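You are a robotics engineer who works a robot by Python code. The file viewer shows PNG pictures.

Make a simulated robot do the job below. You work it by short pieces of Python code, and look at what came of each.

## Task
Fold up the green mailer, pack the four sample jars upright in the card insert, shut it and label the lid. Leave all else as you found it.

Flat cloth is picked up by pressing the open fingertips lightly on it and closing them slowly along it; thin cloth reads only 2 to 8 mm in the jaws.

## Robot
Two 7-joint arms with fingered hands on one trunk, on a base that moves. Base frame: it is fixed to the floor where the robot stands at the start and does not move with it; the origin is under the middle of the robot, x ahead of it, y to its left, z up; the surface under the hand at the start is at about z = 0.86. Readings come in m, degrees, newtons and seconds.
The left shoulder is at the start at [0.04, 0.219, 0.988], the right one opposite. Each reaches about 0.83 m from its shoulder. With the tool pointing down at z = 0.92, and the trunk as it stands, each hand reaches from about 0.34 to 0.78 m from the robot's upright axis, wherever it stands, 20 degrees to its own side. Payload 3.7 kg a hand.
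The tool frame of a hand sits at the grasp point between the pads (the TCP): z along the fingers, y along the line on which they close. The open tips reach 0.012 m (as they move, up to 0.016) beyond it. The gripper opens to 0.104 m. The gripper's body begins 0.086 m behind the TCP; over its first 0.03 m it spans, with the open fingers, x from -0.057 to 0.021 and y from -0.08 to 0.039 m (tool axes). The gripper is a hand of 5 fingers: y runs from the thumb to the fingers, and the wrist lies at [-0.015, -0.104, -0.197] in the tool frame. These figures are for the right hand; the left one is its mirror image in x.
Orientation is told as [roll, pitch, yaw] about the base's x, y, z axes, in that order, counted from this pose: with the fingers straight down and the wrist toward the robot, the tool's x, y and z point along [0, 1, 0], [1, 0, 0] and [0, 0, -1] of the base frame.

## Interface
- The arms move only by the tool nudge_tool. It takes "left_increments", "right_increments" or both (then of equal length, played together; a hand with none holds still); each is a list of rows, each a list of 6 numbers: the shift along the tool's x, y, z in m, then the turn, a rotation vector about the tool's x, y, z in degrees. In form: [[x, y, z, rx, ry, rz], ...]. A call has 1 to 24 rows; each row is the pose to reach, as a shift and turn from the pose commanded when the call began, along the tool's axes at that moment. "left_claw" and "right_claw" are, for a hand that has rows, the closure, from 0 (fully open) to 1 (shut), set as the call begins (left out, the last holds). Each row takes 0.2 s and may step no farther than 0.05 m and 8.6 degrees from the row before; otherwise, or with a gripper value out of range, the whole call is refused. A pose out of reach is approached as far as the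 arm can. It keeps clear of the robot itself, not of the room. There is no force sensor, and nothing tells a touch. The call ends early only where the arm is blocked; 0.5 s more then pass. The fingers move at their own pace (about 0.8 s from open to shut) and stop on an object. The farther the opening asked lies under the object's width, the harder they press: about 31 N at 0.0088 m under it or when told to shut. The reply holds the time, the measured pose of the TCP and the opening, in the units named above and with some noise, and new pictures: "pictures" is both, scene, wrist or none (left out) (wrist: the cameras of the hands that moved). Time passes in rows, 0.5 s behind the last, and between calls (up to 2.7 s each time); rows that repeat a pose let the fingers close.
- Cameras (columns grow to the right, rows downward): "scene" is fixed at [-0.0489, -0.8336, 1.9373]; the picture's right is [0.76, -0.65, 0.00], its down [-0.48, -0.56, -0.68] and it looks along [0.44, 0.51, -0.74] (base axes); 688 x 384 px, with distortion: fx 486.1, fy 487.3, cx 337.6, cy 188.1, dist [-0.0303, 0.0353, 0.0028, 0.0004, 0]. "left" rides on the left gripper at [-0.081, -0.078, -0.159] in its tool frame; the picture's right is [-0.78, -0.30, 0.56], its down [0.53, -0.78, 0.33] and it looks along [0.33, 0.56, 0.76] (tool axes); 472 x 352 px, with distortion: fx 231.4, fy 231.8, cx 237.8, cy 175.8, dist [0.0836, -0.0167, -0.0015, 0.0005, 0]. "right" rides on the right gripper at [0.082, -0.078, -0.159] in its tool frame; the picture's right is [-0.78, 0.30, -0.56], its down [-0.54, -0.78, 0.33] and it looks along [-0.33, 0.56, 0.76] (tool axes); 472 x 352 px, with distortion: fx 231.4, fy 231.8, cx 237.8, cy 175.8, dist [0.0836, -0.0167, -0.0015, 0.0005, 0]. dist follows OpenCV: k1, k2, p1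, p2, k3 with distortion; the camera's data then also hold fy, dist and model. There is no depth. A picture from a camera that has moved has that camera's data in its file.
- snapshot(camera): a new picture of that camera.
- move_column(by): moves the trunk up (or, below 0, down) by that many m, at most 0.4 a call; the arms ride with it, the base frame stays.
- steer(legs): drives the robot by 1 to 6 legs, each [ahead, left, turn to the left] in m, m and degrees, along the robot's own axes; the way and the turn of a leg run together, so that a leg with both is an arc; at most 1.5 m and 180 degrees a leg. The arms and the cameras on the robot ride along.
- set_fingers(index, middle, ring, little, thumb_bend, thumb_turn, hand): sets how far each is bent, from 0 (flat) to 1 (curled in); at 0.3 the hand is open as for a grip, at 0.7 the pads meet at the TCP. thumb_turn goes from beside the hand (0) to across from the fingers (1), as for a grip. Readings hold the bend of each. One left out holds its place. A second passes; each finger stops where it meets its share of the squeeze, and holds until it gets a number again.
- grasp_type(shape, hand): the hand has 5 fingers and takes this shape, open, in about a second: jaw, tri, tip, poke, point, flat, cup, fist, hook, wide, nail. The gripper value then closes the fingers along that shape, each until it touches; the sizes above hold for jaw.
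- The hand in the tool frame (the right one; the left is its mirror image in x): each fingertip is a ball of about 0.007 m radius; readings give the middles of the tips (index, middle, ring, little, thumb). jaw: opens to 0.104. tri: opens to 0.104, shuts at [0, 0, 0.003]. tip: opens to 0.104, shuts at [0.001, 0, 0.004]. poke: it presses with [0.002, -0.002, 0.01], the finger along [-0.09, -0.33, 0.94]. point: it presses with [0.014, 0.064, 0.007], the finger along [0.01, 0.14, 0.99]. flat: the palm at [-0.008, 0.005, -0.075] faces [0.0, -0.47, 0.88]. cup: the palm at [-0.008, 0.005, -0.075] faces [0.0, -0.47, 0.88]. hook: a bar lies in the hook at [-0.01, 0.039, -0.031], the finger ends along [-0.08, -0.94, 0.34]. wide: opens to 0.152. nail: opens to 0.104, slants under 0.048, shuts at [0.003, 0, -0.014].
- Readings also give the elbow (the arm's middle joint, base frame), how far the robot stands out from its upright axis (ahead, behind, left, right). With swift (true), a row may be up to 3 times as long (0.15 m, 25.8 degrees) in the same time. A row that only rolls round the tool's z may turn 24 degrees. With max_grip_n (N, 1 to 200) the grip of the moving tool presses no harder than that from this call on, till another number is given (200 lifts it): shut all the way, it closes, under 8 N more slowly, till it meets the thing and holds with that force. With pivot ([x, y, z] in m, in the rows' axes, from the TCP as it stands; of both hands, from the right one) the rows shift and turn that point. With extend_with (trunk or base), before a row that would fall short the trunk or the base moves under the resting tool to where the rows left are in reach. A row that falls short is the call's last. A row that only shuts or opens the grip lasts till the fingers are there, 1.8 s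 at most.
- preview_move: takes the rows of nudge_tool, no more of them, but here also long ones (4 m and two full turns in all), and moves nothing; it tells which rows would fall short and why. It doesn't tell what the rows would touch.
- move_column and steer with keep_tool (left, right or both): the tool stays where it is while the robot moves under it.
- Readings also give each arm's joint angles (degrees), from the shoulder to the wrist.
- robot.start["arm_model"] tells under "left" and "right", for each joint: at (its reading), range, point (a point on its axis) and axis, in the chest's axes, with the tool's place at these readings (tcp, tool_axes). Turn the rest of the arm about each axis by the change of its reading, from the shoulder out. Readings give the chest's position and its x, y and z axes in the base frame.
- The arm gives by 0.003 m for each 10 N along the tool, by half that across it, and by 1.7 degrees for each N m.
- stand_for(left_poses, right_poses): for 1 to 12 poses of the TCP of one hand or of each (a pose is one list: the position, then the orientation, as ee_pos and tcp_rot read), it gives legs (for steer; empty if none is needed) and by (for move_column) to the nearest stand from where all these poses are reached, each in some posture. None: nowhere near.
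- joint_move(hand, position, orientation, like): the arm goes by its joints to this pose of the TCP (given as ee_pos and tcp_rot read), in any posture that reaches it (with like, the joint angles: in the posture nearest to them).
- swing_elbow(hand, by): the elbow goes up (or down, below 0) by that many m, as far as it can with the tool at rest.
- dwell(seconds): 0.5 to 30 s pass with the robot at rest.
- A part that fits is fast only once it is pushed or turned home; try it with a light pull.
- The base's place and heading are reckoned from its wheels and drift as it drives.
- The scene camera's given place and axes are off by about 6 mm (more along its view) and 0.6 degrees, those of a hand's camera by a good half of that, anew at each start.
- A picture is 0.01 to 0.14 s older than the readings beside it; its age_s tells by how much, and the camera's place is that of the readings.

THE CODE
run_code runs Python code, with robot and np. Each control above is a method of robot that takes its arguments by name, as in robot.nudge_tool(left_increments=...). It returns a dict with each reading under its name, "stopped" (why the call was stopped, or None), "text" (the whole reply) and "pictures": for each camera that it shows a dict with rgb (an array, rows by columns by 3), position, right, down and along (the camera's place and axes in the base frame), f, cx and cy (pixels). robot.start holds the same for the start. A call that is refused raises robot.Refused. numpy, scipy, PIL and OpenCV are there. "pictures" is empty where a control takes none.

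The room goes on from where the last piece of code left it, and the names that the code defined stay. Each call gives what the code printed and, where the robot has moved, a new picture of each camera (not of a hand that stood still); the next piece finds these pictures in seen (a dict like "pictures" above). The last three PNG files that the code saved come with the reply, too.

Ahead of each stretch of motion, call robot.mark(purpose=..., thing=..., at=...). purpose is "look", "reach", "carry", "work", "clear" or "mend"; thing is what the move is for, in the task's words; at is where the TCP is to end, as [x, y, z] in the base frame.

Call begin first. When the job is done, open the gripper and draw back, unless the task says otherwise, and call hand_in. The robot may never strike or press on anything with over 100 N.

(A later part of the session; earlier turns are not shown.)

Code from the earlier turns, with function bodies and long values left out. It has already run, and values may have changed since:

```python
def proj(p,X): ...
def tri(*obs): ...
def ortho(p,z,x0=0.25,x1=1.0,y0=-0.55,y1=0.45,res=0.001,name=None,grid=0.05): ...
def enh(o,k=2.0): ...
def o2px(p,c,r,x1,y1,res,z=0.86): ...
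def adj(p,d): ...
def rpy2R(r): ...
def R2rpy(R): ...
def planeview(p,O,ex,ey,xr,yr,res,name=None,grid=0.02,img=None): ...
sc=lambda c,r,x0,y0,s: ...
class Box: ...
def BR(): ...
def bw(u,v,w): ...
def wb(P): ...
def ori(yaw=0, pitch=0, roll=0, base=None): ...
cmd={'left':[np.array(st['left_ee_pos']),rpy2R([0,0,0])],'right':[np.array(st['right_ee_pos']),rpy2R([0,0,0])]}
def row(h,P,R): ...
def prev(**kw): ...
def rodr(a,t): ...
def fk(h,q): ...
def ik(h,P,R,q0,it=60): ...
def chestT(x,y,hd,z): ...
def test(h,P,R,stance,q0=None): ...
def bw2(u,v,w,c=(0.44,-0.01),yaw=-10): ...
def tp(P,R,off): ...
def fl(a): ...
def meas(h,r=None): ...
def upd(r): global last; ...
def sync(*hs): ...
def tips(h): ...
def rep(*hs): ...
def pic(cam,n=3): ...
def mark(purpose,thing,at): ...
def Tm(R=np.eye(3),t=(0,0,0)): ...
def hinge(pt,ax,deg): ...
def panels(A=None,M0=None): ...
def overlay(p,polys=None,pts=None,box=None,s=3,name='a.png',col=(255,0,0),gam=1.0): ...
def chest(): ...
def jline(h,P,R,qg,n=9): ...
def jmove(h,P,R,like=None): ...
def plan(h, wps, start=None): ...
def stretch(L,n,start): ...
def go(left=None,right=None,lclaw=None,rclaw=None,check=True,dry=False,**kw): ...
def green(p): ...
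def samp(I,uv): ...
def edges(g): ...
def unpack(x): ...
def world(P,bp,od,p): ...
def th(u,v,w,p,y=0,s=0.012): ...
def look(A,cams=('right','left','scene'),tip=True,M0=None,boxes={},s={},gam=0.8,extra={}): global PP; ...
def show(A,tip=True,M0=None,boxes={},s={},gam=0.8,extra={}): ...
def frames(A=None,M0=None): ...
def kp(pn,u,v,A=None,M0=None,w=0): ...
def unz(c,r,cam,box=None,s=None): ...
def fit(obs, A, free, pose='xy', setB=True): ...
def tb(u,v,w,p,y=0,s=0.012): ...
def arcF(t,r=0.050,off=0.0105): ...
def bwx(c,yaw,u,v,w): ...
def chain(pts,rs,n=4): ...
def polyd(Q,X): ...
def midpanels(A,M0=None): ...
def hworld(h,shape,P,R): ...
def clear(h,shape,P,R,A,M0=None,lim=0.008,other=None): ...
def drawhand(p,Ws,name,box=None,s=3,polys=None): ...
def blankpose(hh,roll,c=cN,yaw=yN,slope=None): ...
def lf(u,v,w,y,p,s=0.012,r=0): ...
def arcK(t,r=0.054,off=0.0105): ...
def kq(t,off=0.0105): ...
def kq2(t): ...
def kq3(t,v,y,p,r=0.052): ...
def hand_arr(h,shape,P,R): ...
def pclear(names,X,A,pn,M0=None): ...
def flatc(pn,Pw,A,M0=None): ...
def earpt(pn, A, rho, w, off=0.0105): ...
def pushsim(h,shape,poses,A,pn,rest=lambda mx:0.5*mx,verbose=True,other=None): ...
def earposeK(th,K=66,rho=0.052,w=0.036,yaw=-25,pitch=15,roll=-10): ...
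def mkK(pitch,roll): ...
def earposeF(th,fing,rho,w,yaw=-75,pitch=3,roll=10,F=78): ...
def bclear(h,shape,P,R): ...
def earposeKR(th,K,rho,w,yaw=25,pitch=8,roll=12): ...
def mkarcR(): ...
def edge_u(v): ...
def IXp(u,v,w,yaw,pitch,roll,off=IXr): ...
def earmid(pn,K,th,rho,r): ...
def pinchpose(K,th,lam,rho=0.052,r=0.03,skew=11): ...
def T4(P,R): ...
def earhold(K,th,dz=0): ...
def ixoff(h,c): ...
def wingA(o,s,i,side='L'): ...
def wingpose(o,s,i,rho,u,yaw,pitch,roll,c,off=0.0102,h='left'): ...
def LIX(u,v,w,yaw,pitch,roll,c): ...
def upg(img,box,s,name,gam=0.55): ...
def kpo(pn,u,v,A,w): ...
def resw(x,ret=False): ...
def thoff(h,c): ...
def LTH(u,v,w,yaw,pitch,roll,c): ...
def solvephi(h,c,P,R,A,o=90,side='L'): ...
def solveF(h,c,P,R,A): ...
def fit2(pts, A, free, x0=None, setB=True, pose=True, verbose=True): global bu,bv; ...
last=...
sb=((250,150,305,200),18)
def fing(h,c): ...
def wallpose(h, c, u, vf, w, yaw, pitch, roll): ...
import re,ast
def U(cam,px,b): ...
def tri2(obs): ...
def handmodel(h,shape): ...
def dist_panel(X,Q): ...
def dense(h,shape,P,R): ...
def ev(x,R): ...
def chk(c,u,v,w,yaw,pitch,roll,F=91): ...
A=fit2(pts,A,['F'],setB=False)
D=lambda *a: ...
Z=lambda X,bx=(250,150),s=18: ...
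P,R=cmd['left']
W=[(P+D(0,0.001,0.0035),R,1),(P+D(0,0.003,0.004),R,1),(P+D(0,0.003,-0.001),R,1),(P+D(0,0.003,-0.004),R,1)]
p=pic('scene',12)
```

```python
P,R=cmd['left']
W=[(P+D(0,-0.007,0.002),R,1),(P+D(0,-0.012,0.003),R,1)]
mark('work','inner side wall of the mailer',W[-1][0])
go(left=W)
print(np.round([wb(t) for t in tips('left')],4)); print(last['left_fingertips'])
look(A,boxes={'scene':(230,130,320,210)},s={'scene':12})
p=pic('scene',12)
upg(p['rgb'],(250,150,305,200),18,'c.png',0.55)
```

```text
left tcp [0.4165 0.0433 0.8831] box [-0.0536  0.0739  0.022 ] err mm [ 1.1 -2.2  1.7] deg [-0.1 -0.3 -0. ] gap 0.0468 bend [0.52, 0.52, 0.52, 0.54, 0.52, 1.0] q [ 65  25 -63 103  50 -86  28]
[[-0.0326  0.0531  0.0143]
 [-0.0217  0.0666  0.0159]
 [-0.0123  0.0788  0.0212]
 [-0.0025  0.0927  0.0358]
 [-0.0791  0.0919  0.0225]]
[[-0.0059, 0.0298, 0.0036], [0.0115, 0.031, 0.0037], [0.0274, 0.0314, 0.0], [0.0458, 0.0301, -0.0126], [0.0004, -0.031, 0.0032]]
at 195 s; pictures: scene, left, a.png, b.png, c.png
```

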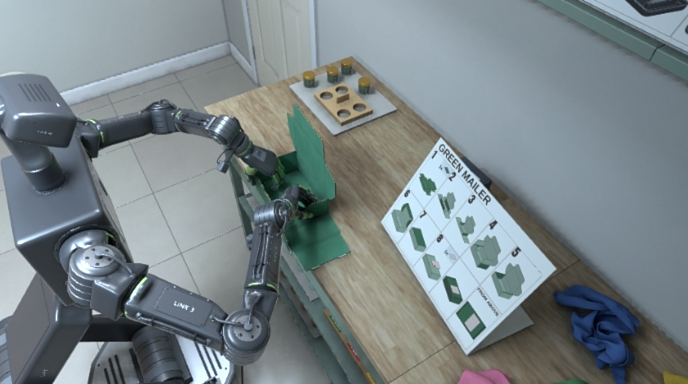

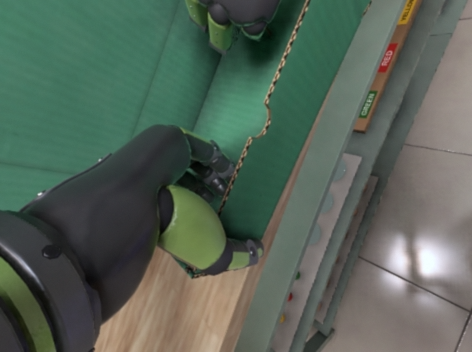

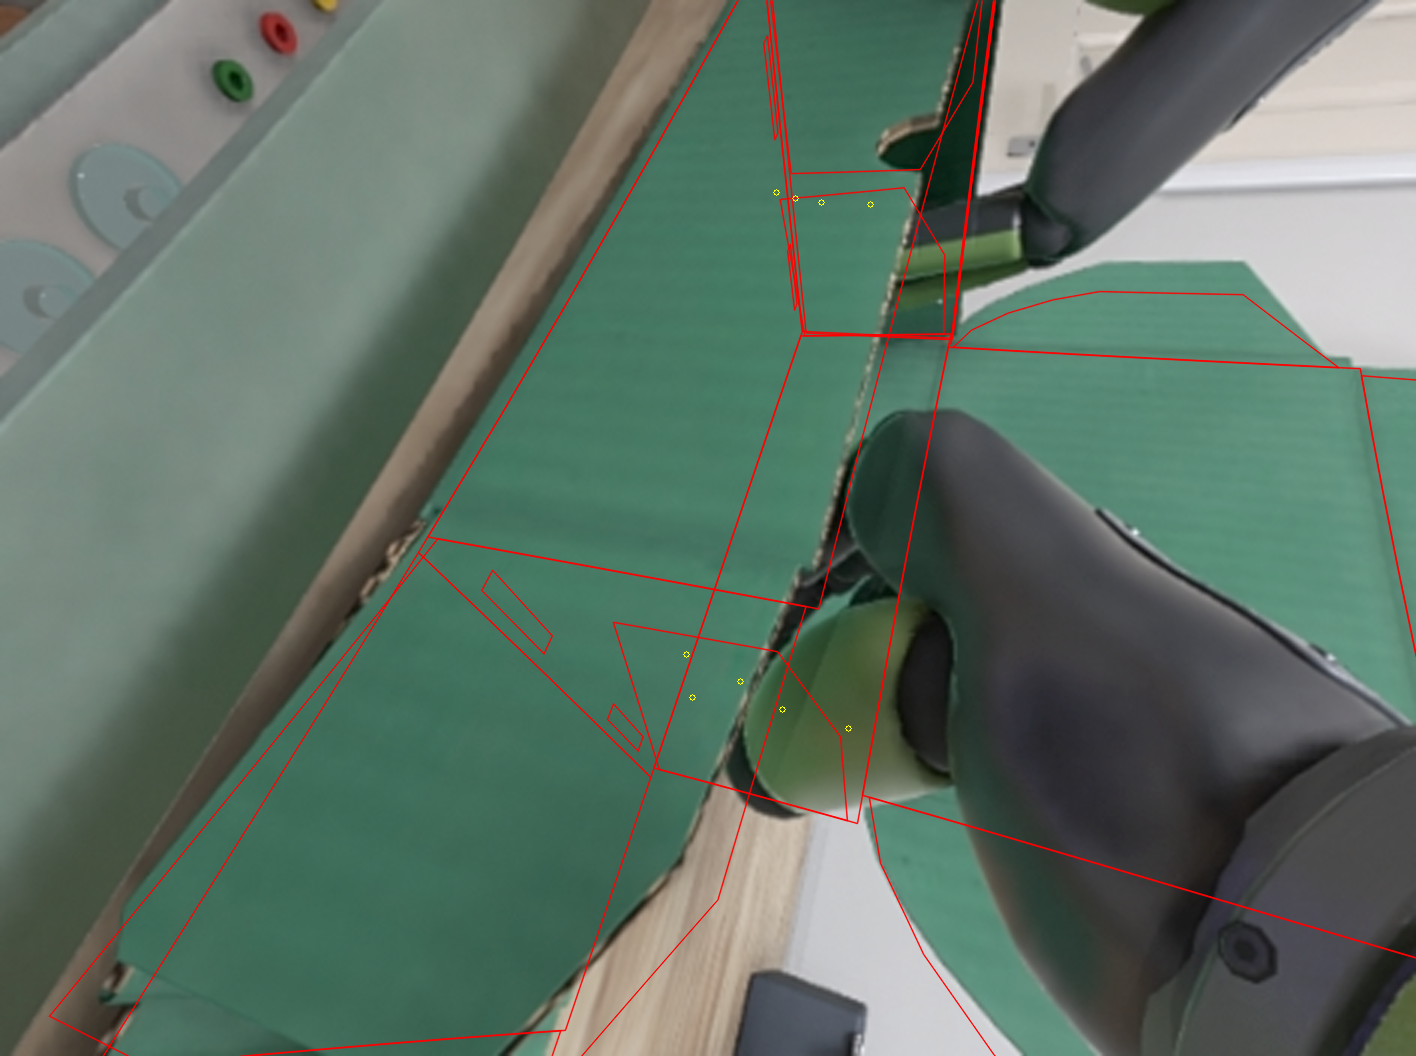

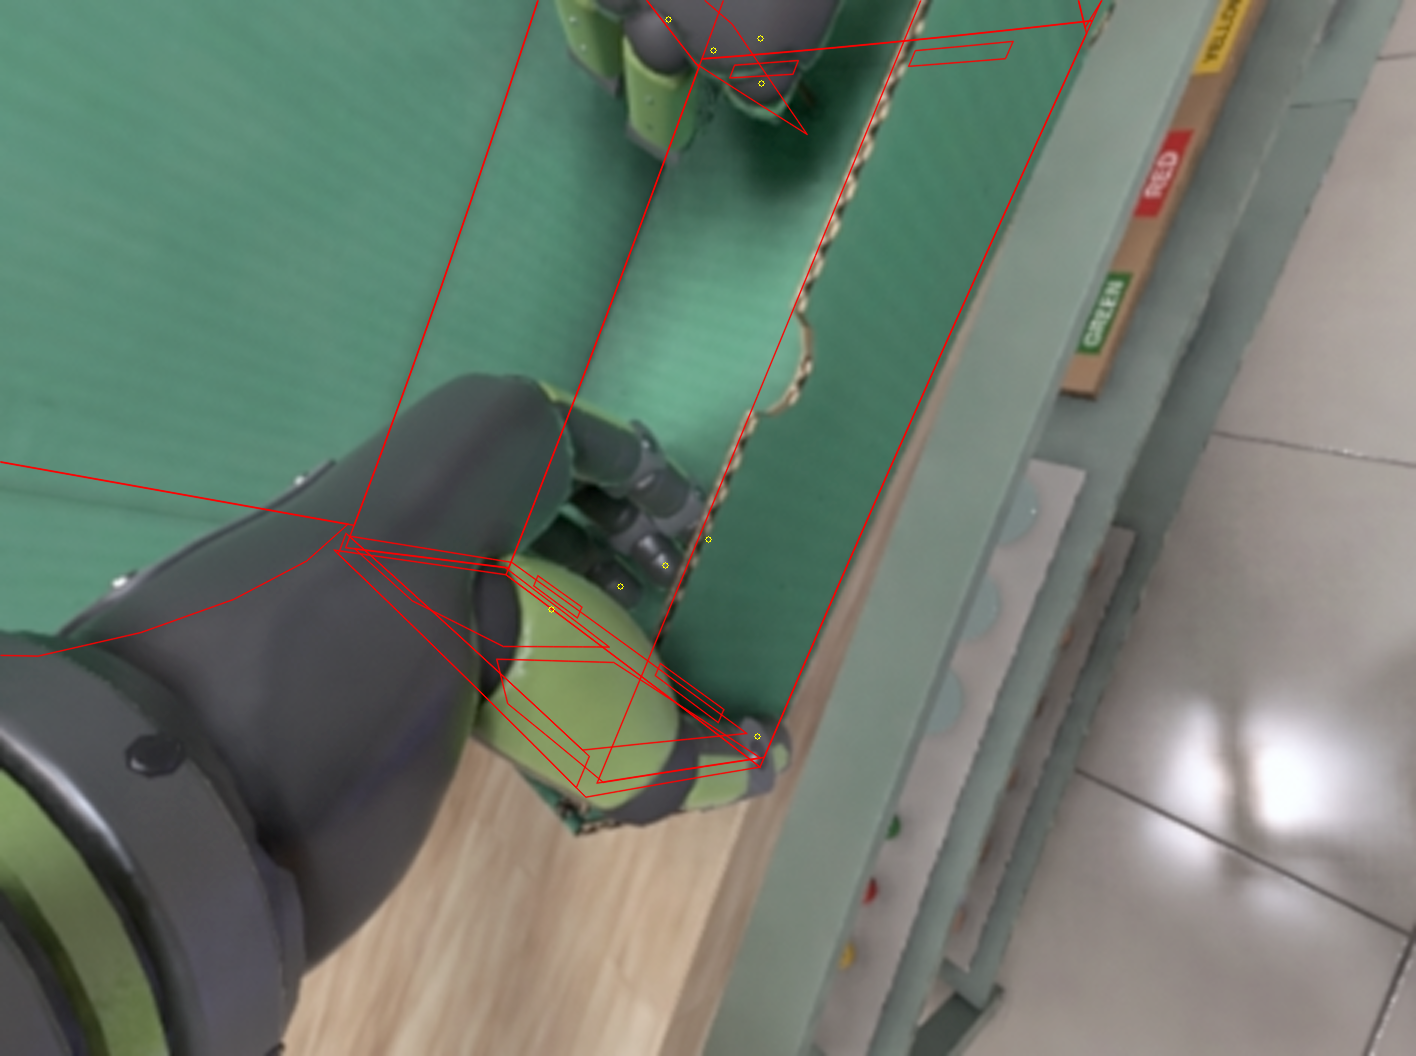

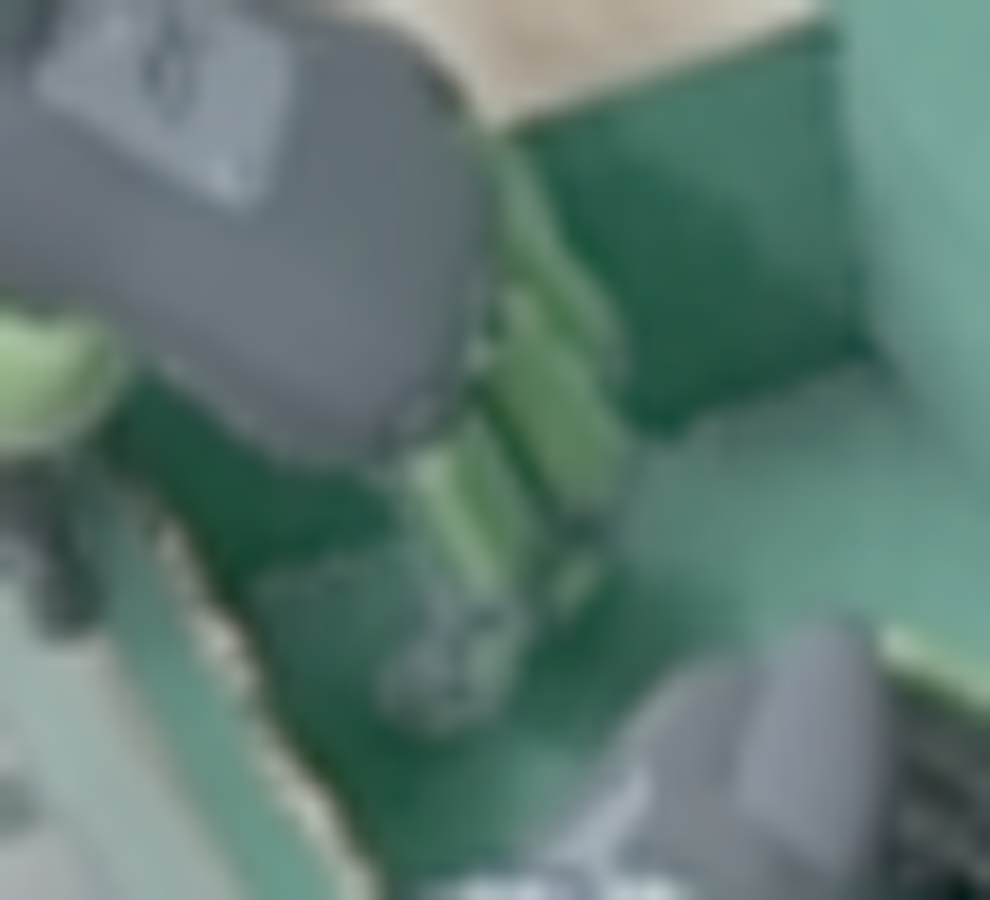

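```python
eL=BR()@np.array([0.001,-0.002,0.0017])
P1,R1=LTH(-0.0805,0.074,0.030,-28,-3,6,0.55)
mark('reach','front wall of the mailer',P1)
go(left=[(P1-eL,R1,2)])
print(np.round([wb(t) for t in tips('left')],4))
look(A,boxes={'scene':(230,130,320,210)},s={'scene':12})
p=pic('scene',12)
upg(p['rgb'],(250,150,305,200),18,'c.png',0.55)
```

```text
left tcp [0.4124 0.0296 0.8944] box [-0.0546  0.0596  0.0333] err mm [-0.3 -1.3  1.5] deg [-0.1 -0.2 -0.2] gap 0.0462 bend [0.52, 0.52, 0.52, 0.52, 0.53, 1.0] q [ 65  23 -63 106  45 -88  36]
[[-0.0311  0.0408  0.0277]
 [-0.0218  0.0555  0.0293]
 [-0.0139  0.0687  0.0346]
 [-0.0055  0.0808  0.0486]
 [-0.0819  0.0747  0.0322]]
at 196 s; pictures: scene, left, a.png, b.png, c.png
```

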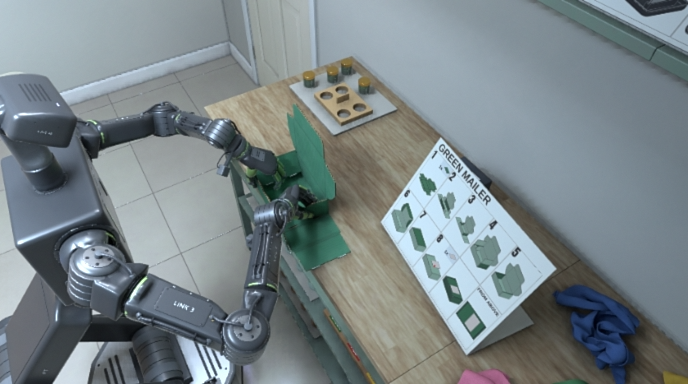

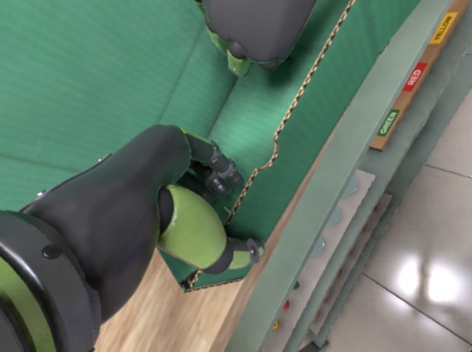

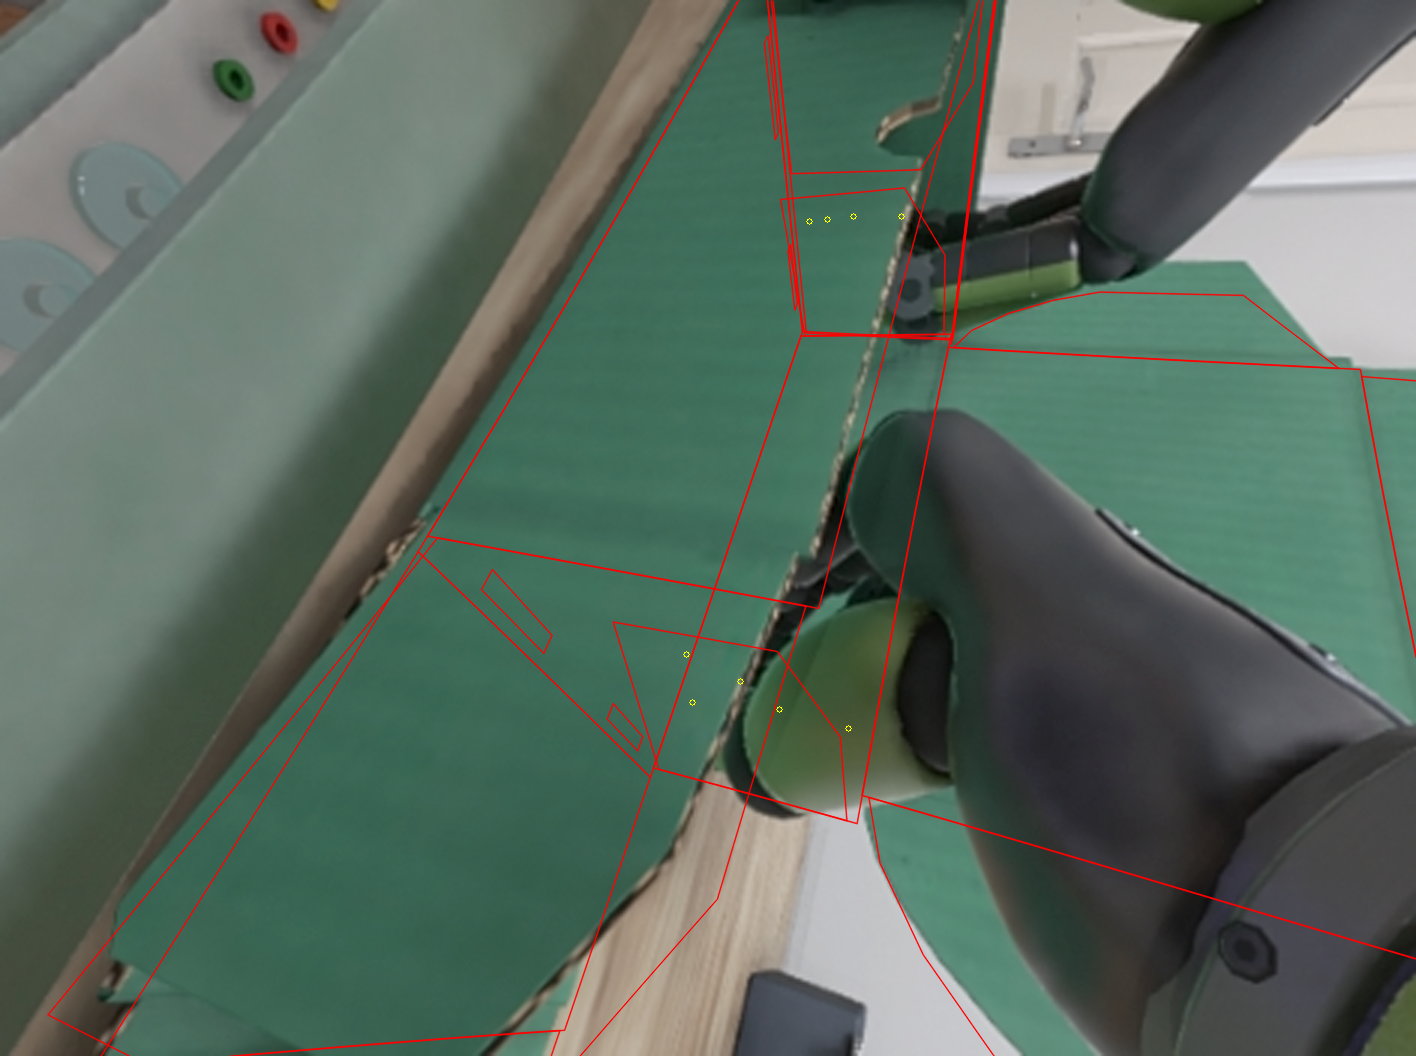

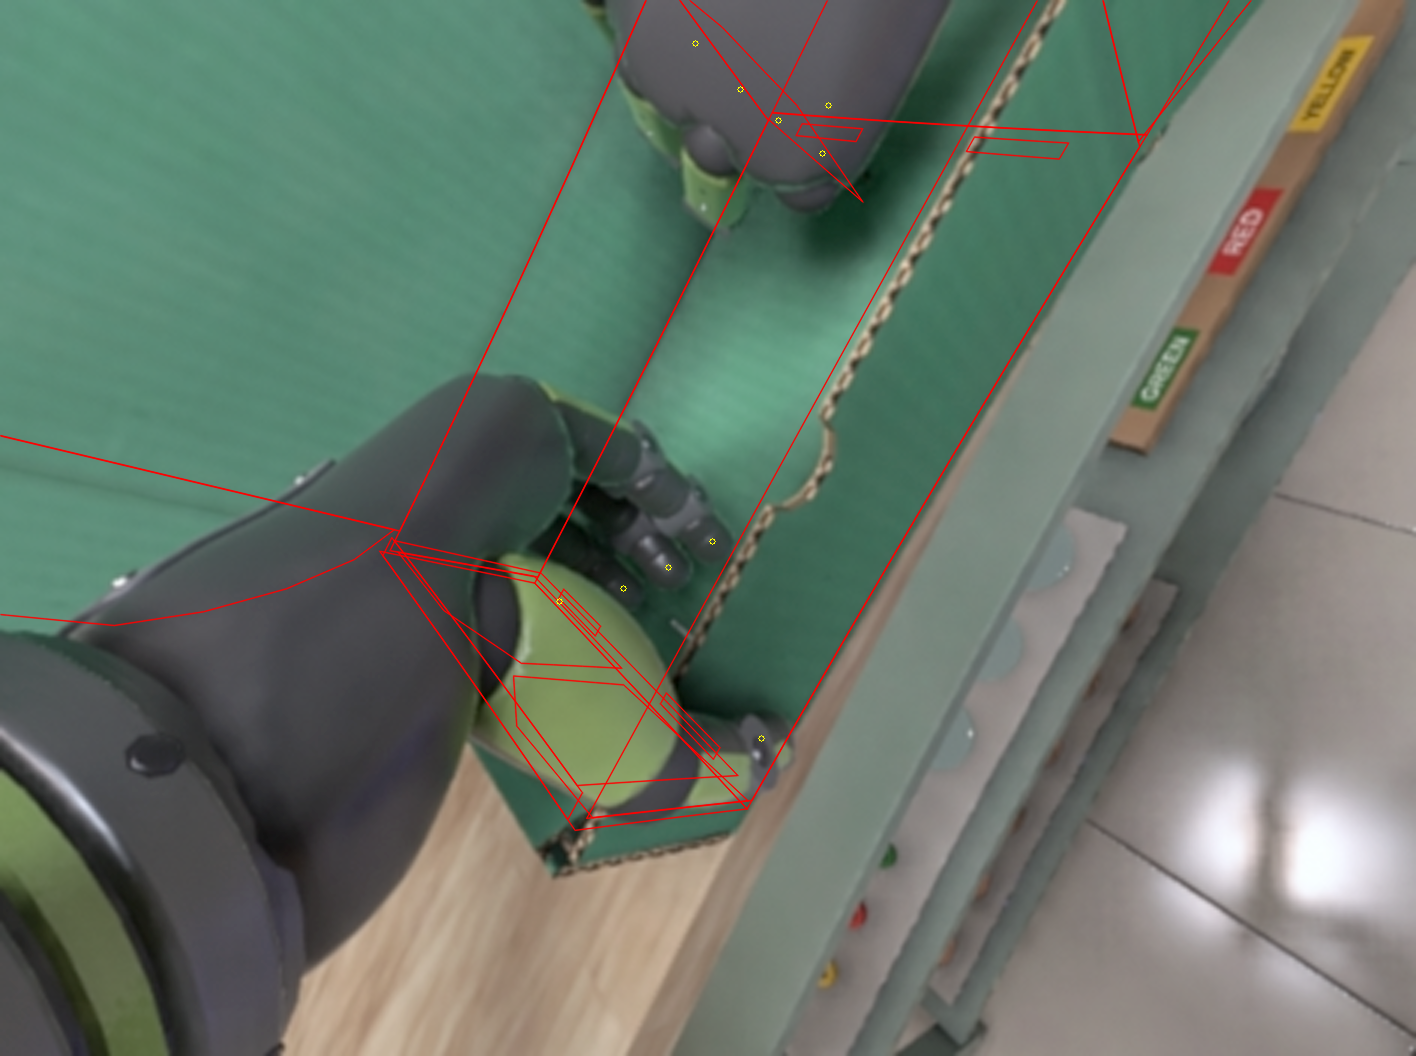

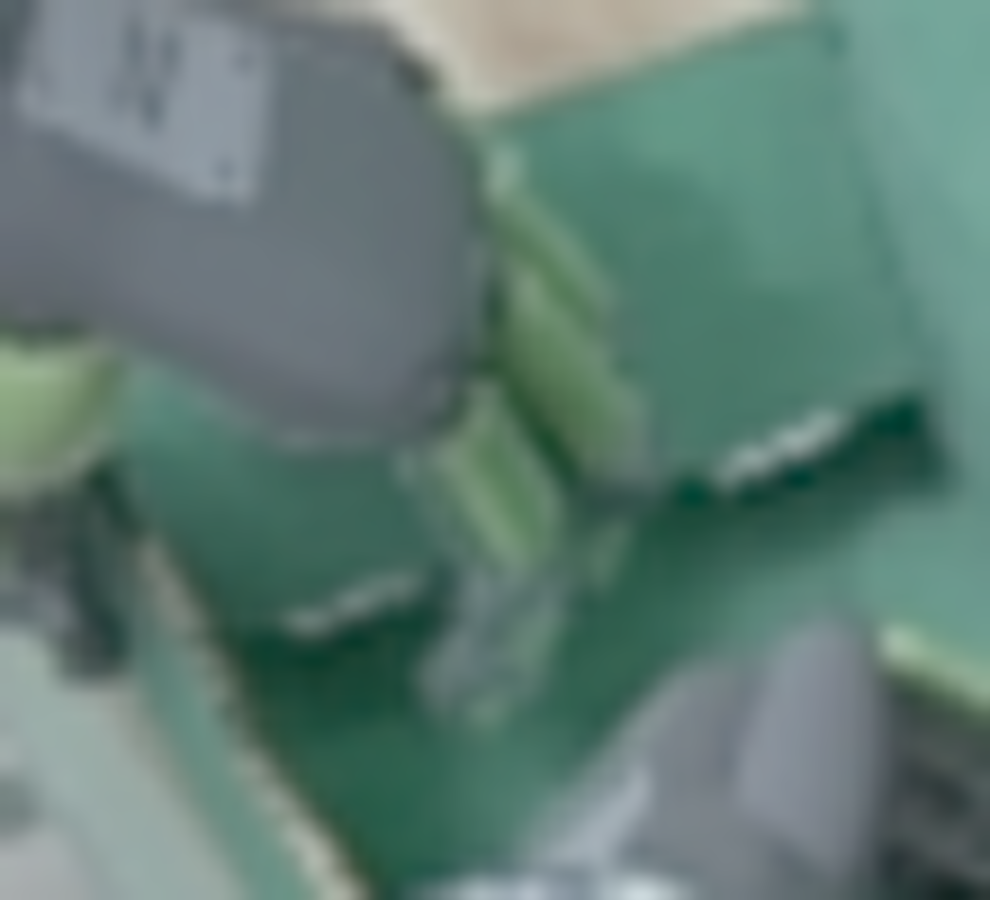

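```python
PP['scene']=p
pts=[('left','F',-0.1383,-0.011,-0.0005,(827,412)),('left','F',-0.1383,0.011,-0.0005,(768,512)),('left','F',-0.1383,0.1046,0,(574,860)),('left','F',-0.0715,-0.1046,-0.002,(1146,152)),('left','oL',-0.0715,0.176,-0.0015,(555,876)),
('right','F',-0.1383,0.011,0,(940,98)),('right','F',-0.1383,-0.011,0,(921,160)),('right','F',-0.1383,-0.1046,0,(805,555)),('right','F',-0.0715,-0.1046,-0.002,(430,515)),
('scene','iL',0.0375,0.251,0,(780,452),sb),('scene','iL',-0.0375,0.251,0,(350,607),sb),('scene','sL',0.0667,0.180,-0.0015,(825,15),sb)]
A['sL']=72;A['iL']=72
A=fit2(pts,A,['F','oL','iL'],setB=True)
print(np.round([wb(t) for t in tips('left')],4)); rep()
```

```text
d [-0.3  6. ] -0.39 {'F': np.float64(88.5), 'oL': np.float64(86.5), 'iL': np.float64(70.4)} res [1.5 5.6 4.1 6.6 0.3 2.9 3.6 7.  8.3 0.9 0.8 1.6] B [ 0.452  -0.0347  0.8611] -13.27
[[-0.0297  0.0349  0.0277]
 [-0.0205  0.0496  0.0293]
 [-0.0127  0.0629  0.0346]
 [-0.0043  0.075   0.0486]
 [-0.0807  0.0684  0.0322]]
left tcp [0.4124 0.0296 0.8944] box [-0.0533  0.0535  0.0333] err mm [-0.3 -1.3  1.5] deg [-0.1 -0.2 -0.2] gap 0.0462 bend [0.52, 0.52, 0.52, 0.52, 0.53, 1.0] q [ 65  23 -63 106  45 -88  36]
right tcp [ 0.4488 -0.1281  0.8865] box [ 0.0183 -0.0916  0.0254] err mm [1.1 1.  5.9] deg [ 0.1 -0.9 -0.1] gap 0.0 bend [0.7, 0.72, 0.71, 0.72, 0.68, 1.0] q [ 66  49 -73 110  52 -43 -30]
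at 196 s; pictures: none, as the robot has not moved
```

```python
mark('mend','left side wall of the mailer',cmd['left'][0])
upd(robot.set_fingers(index=0.63,middle=0.63,ring=0.63,little=0.63,thumb_bend=0.2,hand='left'))
print(last['left_fingertips'],last['left_bend']); print(np.round([wb(t) for t in tips('left')],4))
look(A,boxes={'scene':(220,130,310,210)},s={'scene':12})
t=prev(left=[tuple(cmd['left'])])
Tb=np.array(ast.literal_eval(t.split('(base frame):')[1].strip().split('\n')[0]))
P,R=cmd['left']; print(np.round((Tb-P)@R,4))
```

```text
[[-0.0059, 0.0159, 0.0039], [0.0115, 0.016, 0.0045], [0.0266, 0.0167, -0.0013], [0.0421, 0.0183, -0.0126], [0.0067, -0.0664, -0.0022]] [0.62, 0.63, 0.64, 0.64, 0.14, 1.0]
[[-0.0418  0.0412  0.0282]
 [-0.0336  0.0565  0.0294]
 [-0.0259  0.0687  0.0368]
 [-0.0173  0.0803  0.0495]
 [-0.1087  0.0899  0.0396]]
[[-0.0071  0.018   0.0022]
 [ 0.0101  0.0177  0.002 ]
 [ 0.0264  0.0184 -0.0044]
 [ 0.0408  0.0195 -0.014 ]
 [ 0.0053 -0.0653 -0.0042]]
at 197 s; pictures: scene, left, a.png, b.png, c.png
```

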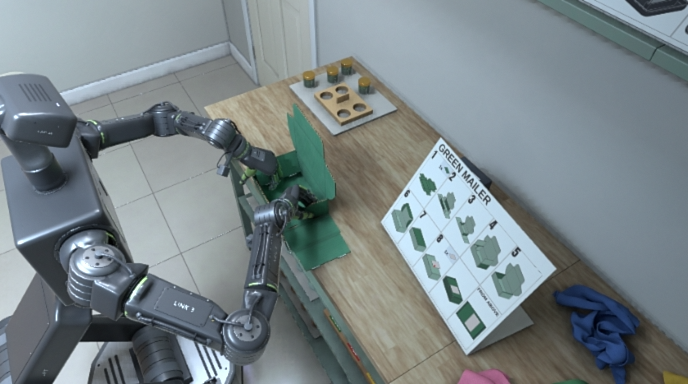

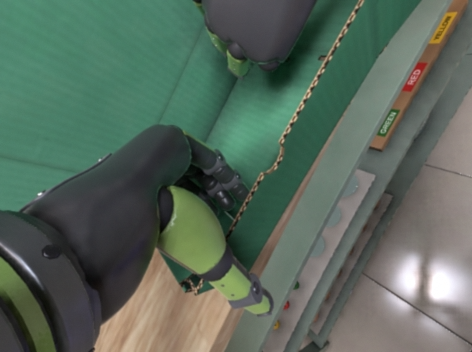

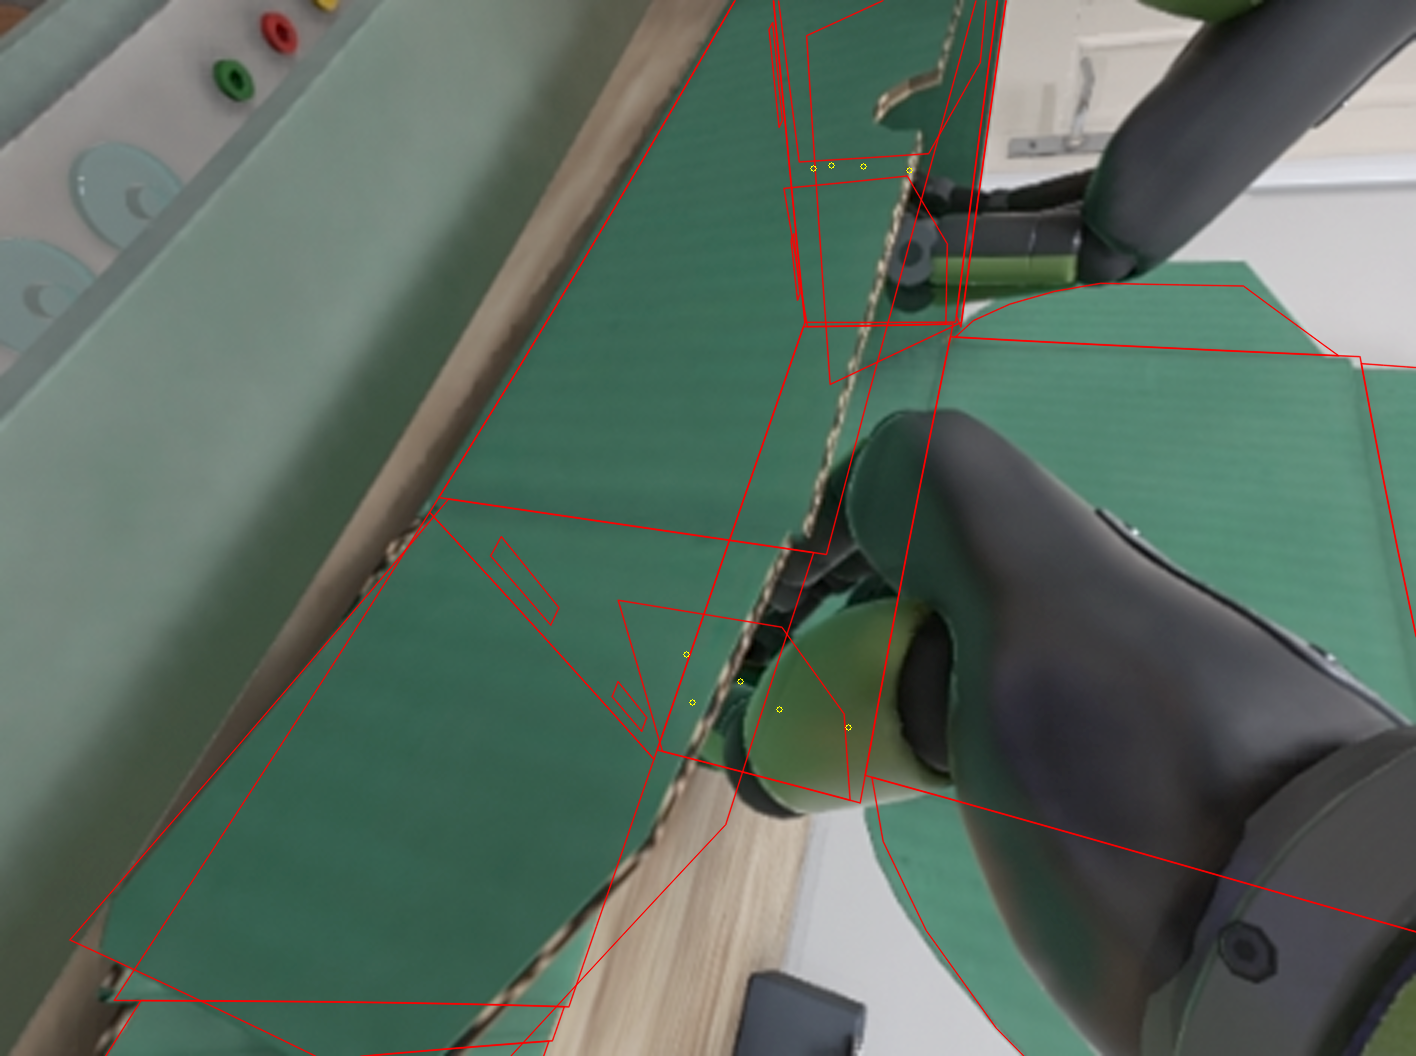

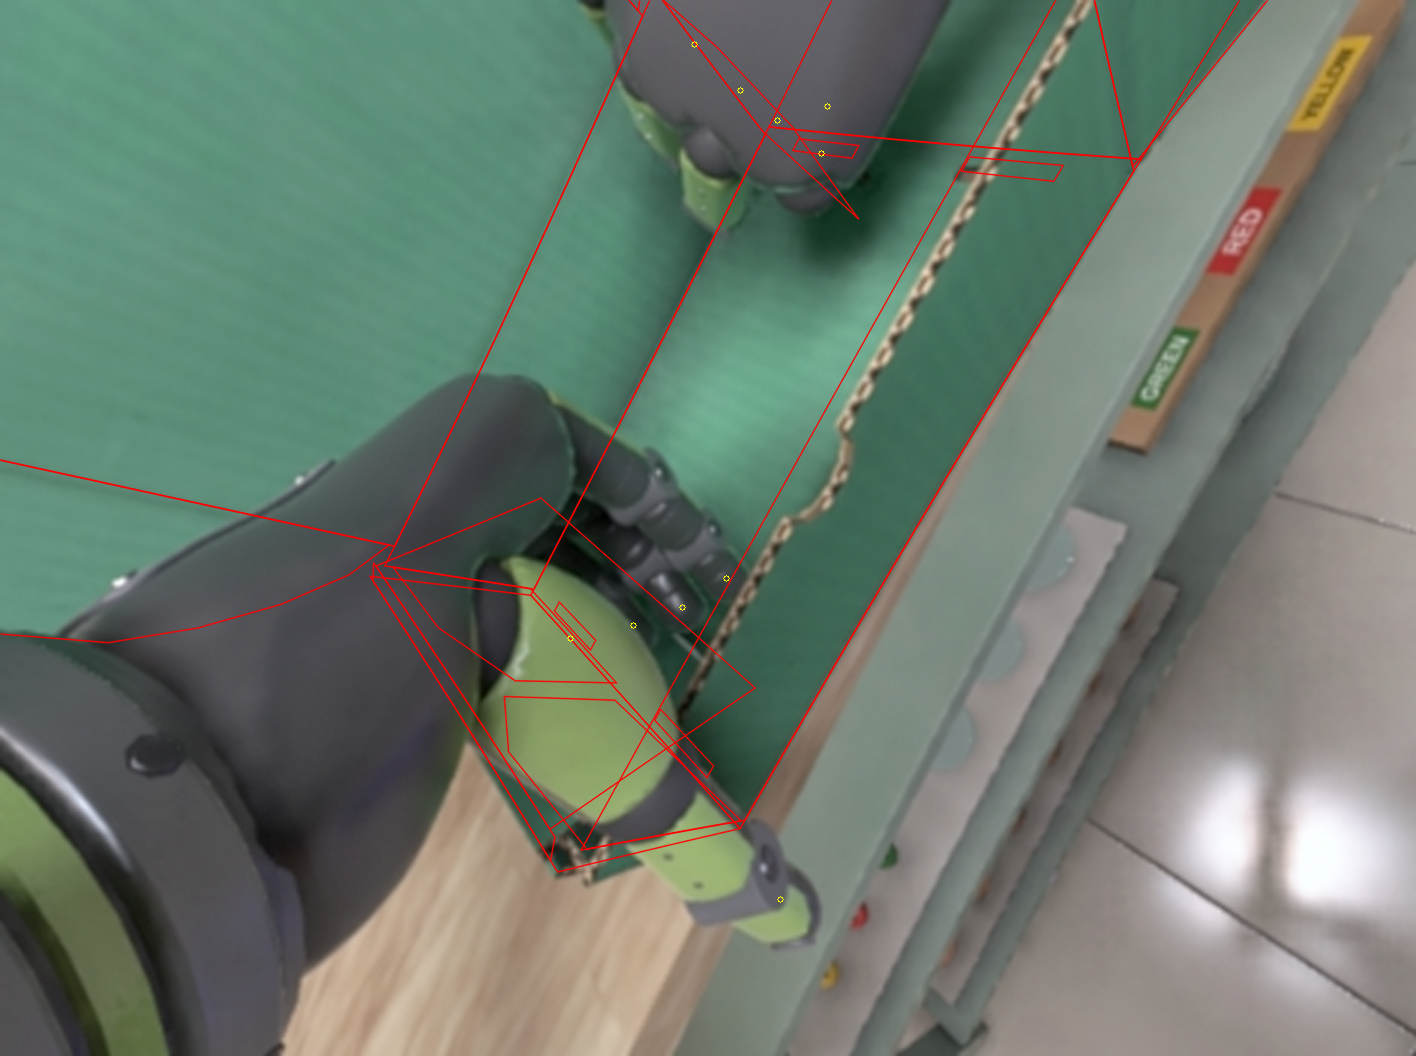

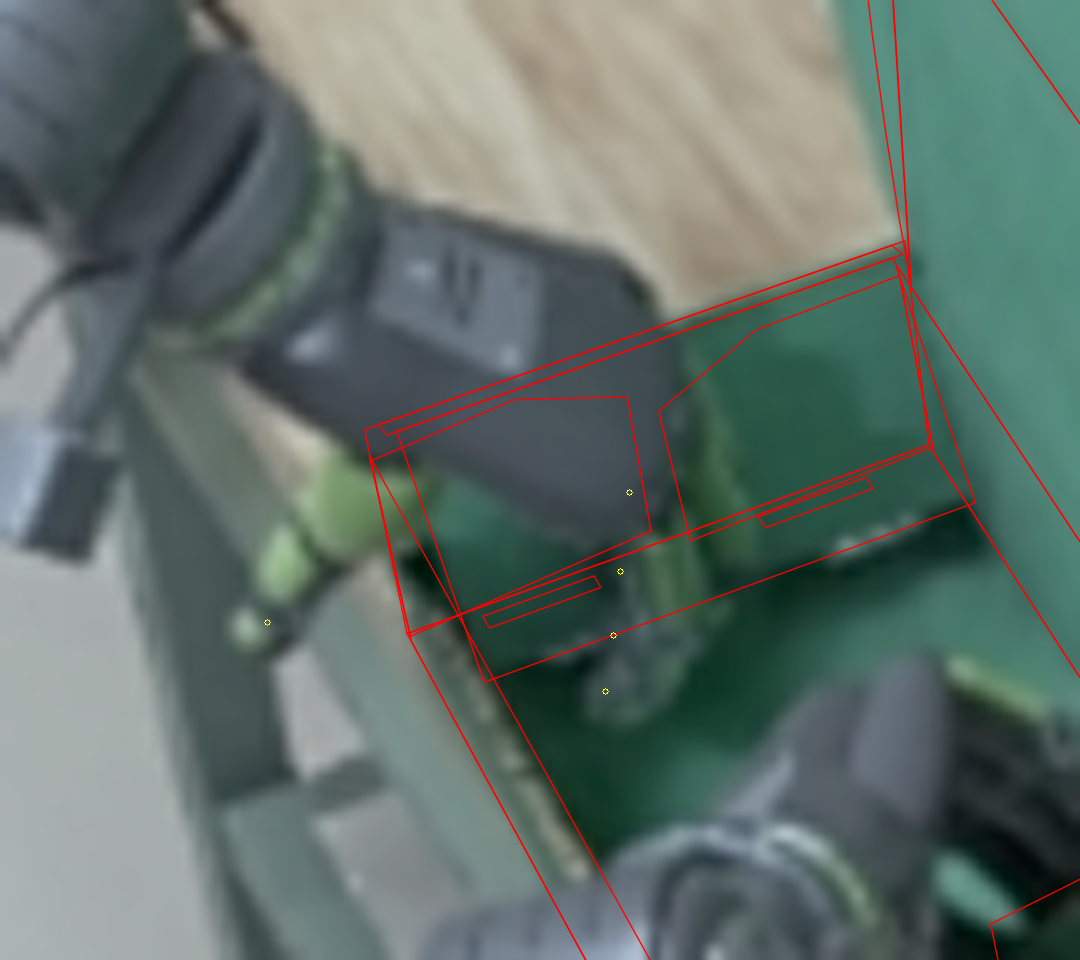

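```python
_hm3=handmodel
def handmodel(h,shape):
    if shape!='opth': return _hm3(h,shape)
    S=_hm3('right',0.81)
    S['thumb']=np.array(chain([(0.004,-0.022,-0.095),(0.002,-0.031,-0.071),(-0.001,-0.044,-0.048),(-0.004,-0.058,-0.019),(-0.0065,-0.066,-0.0025)],[0.013,0.014,0.0105,0.009,0.0072]))
    for n,t in zip(('index','middle','ring','little'),[(0.0059,0.0159,0.0039),(-0.0115,0.016,0.0045),(-0.0266,0.0167,-0.0013),(-0.0421,0.0183,-0.0126)]):
        d=np.array(t)-S[n][-1,:3]; S[n][:,:3]+=np.linspace(0,1,len(S[n]))[:,None]*d
    if h=='left':
        for v in S.values(): v[:,0]*=-1
    return S
An=dict(A); An.update(F=90.5,oL=90,sL=90,iL=90); Mn=midpanels(An,None)
def solveu(vl,wl,yaw,pitch,roll,sh='opth'):
    R=ori(yaw,pitch,roll); lt=handmodel('left',sh)['little'][-1,:3]
    def f(u): 
        W=dense('left',sh,tp(bw(u,vl,wl),R,lt),R); d=dist_panel(W['thumb'],Mn['F']); return d.min(),np.round(wb(W['thumb'][d.argmin(),:3]),3)
    u=-0.04
    while f(u)[0]>0 and u<0.05: u+=0.0005
    P=tp(bw(u,vl,wl),R,lt)
    print((vl,wl,yaw,pitch,roll),'little u',round(u,4),'thumb contact',f(u)[1],'tcp',np.round(wb(P),4),solvephi('left',sh,P,R,A),[c for c in clear('left',sh,P,R,An,lim=0.005) if c[2] not in('iL','F')][:4])
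    return P,R
for a in [(0.072,0.047,-28,3,6),(0.082,0.045,-30,3,6),(0.0935,0.043,-32,3,6),(0.0935,0.043,-28,3,6),(0.0935,0.043,-32,10,6)]: solveu(*a)
```

```text
(0.072, 0.047, -28, 3, 6) little u -0.005 thumb contact [-0.084  0.064  0.07 ] tcp [-0.0394  0.0444  0.0291] (146, 'little11', array([-0.005,  0.036, -0.01 ])) []
(0.082, 0.045, -30, 3, 6) little u -0.0055 thumb contact [-0.084  0.076  0.07 ] tcp [-0.0408  0.0556  0.0271] (163, 'little11', array([-0.006,  0.029, -0.01 ])) []
(0.0935, 0.043, -32, 3, 6) little u -0.006 thumb contact [-0.084  0.089  0.071] tcp [-0.0422  0.0683  0.0251] (186, 'little11', array([-0.006,  0.025, -0.009])) []
(0.0935, 0.043, -28, 3, 6) little u -0.0065 thumb contact [-0.083  0.083  0.073] tcp [-0.0409  0.0659  0.0251] (186, 'little11', array([-0.006,  0.025, -0.009])) [(4, 'little6', 'sL')]
(0.0935, 0.043, -32, 10, 6) little u -0.006 thumb contact [-0.085  0.088  0.071] tcp [-0.0403  0.0671  0.0231] (186, 'little11', array([-0.006,  0.025, -0.009])) [(3, 'little6', 'sL')]
at 197 s; pictures: none, as the robot has not moved
```

```python
LT=handmodel('left','opth')['little'][-1,:3]
def LL(u,v,w,yaw,pitch,roll):
    R=ori(yaw,pitch,roll); return tp(bw(u,v,w),R,LT),R
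eL=BR()@np.array([0.0,-0.0015,0.0015])
W=[]
for a in [(-0.014,0.069,0.049,-28,1,6),(-0.004,0.069,0.047,-28,3,6)]:
    P,R=LL(*a); W.append((P-eL,R,1))
mark('mend','front wall of the mailer',W[-1][0])
PR,RR=cmd['right']
go(left=W,right=[(PR+[0,0,-0.0015],RR,1)])
print(np.round([wb(t) for t in tips('left')],4))
A.update(F=90)
look(A,boxes={'scene':(220,130,310,210)},s={'scene':12})
```

```text
left tcp [0.4255 0.0133 0.8894] box [-0.0368  0.0407  0.0283] err mm [ 1.6 -2.2  0.7] deg [0.4 0.  0.1] gap 0.0707 bend [0.62, 0.63, 0.64, 0.63, 0.14, 1.0] q [ 63  23 -64 106  39 -82  37]
right tcp [ 0.4486 -0.1284  0.8863] box [ 0.0182 -0.092   0.0252] err mm [1.  0.7 7.2] deg [ 0.3 -0.9  0. ] gap 0.0 bend [0.7, 0.72, 0.71, 0.72, 0.68, 1.0] q [ 66  49 -73 110  52 -43 -30]
[[-0.0251  0.0283  0.0246]
 [-0.017   0.0436  0.0259]
 [-0.0103  0.0569  0.0322]
 [-0.0016  0.0687  0.0462]
 [-0.094   0.0777  0.0275]]
at 198 s; pictures: scene, left, a.png, b.png, c.png
```

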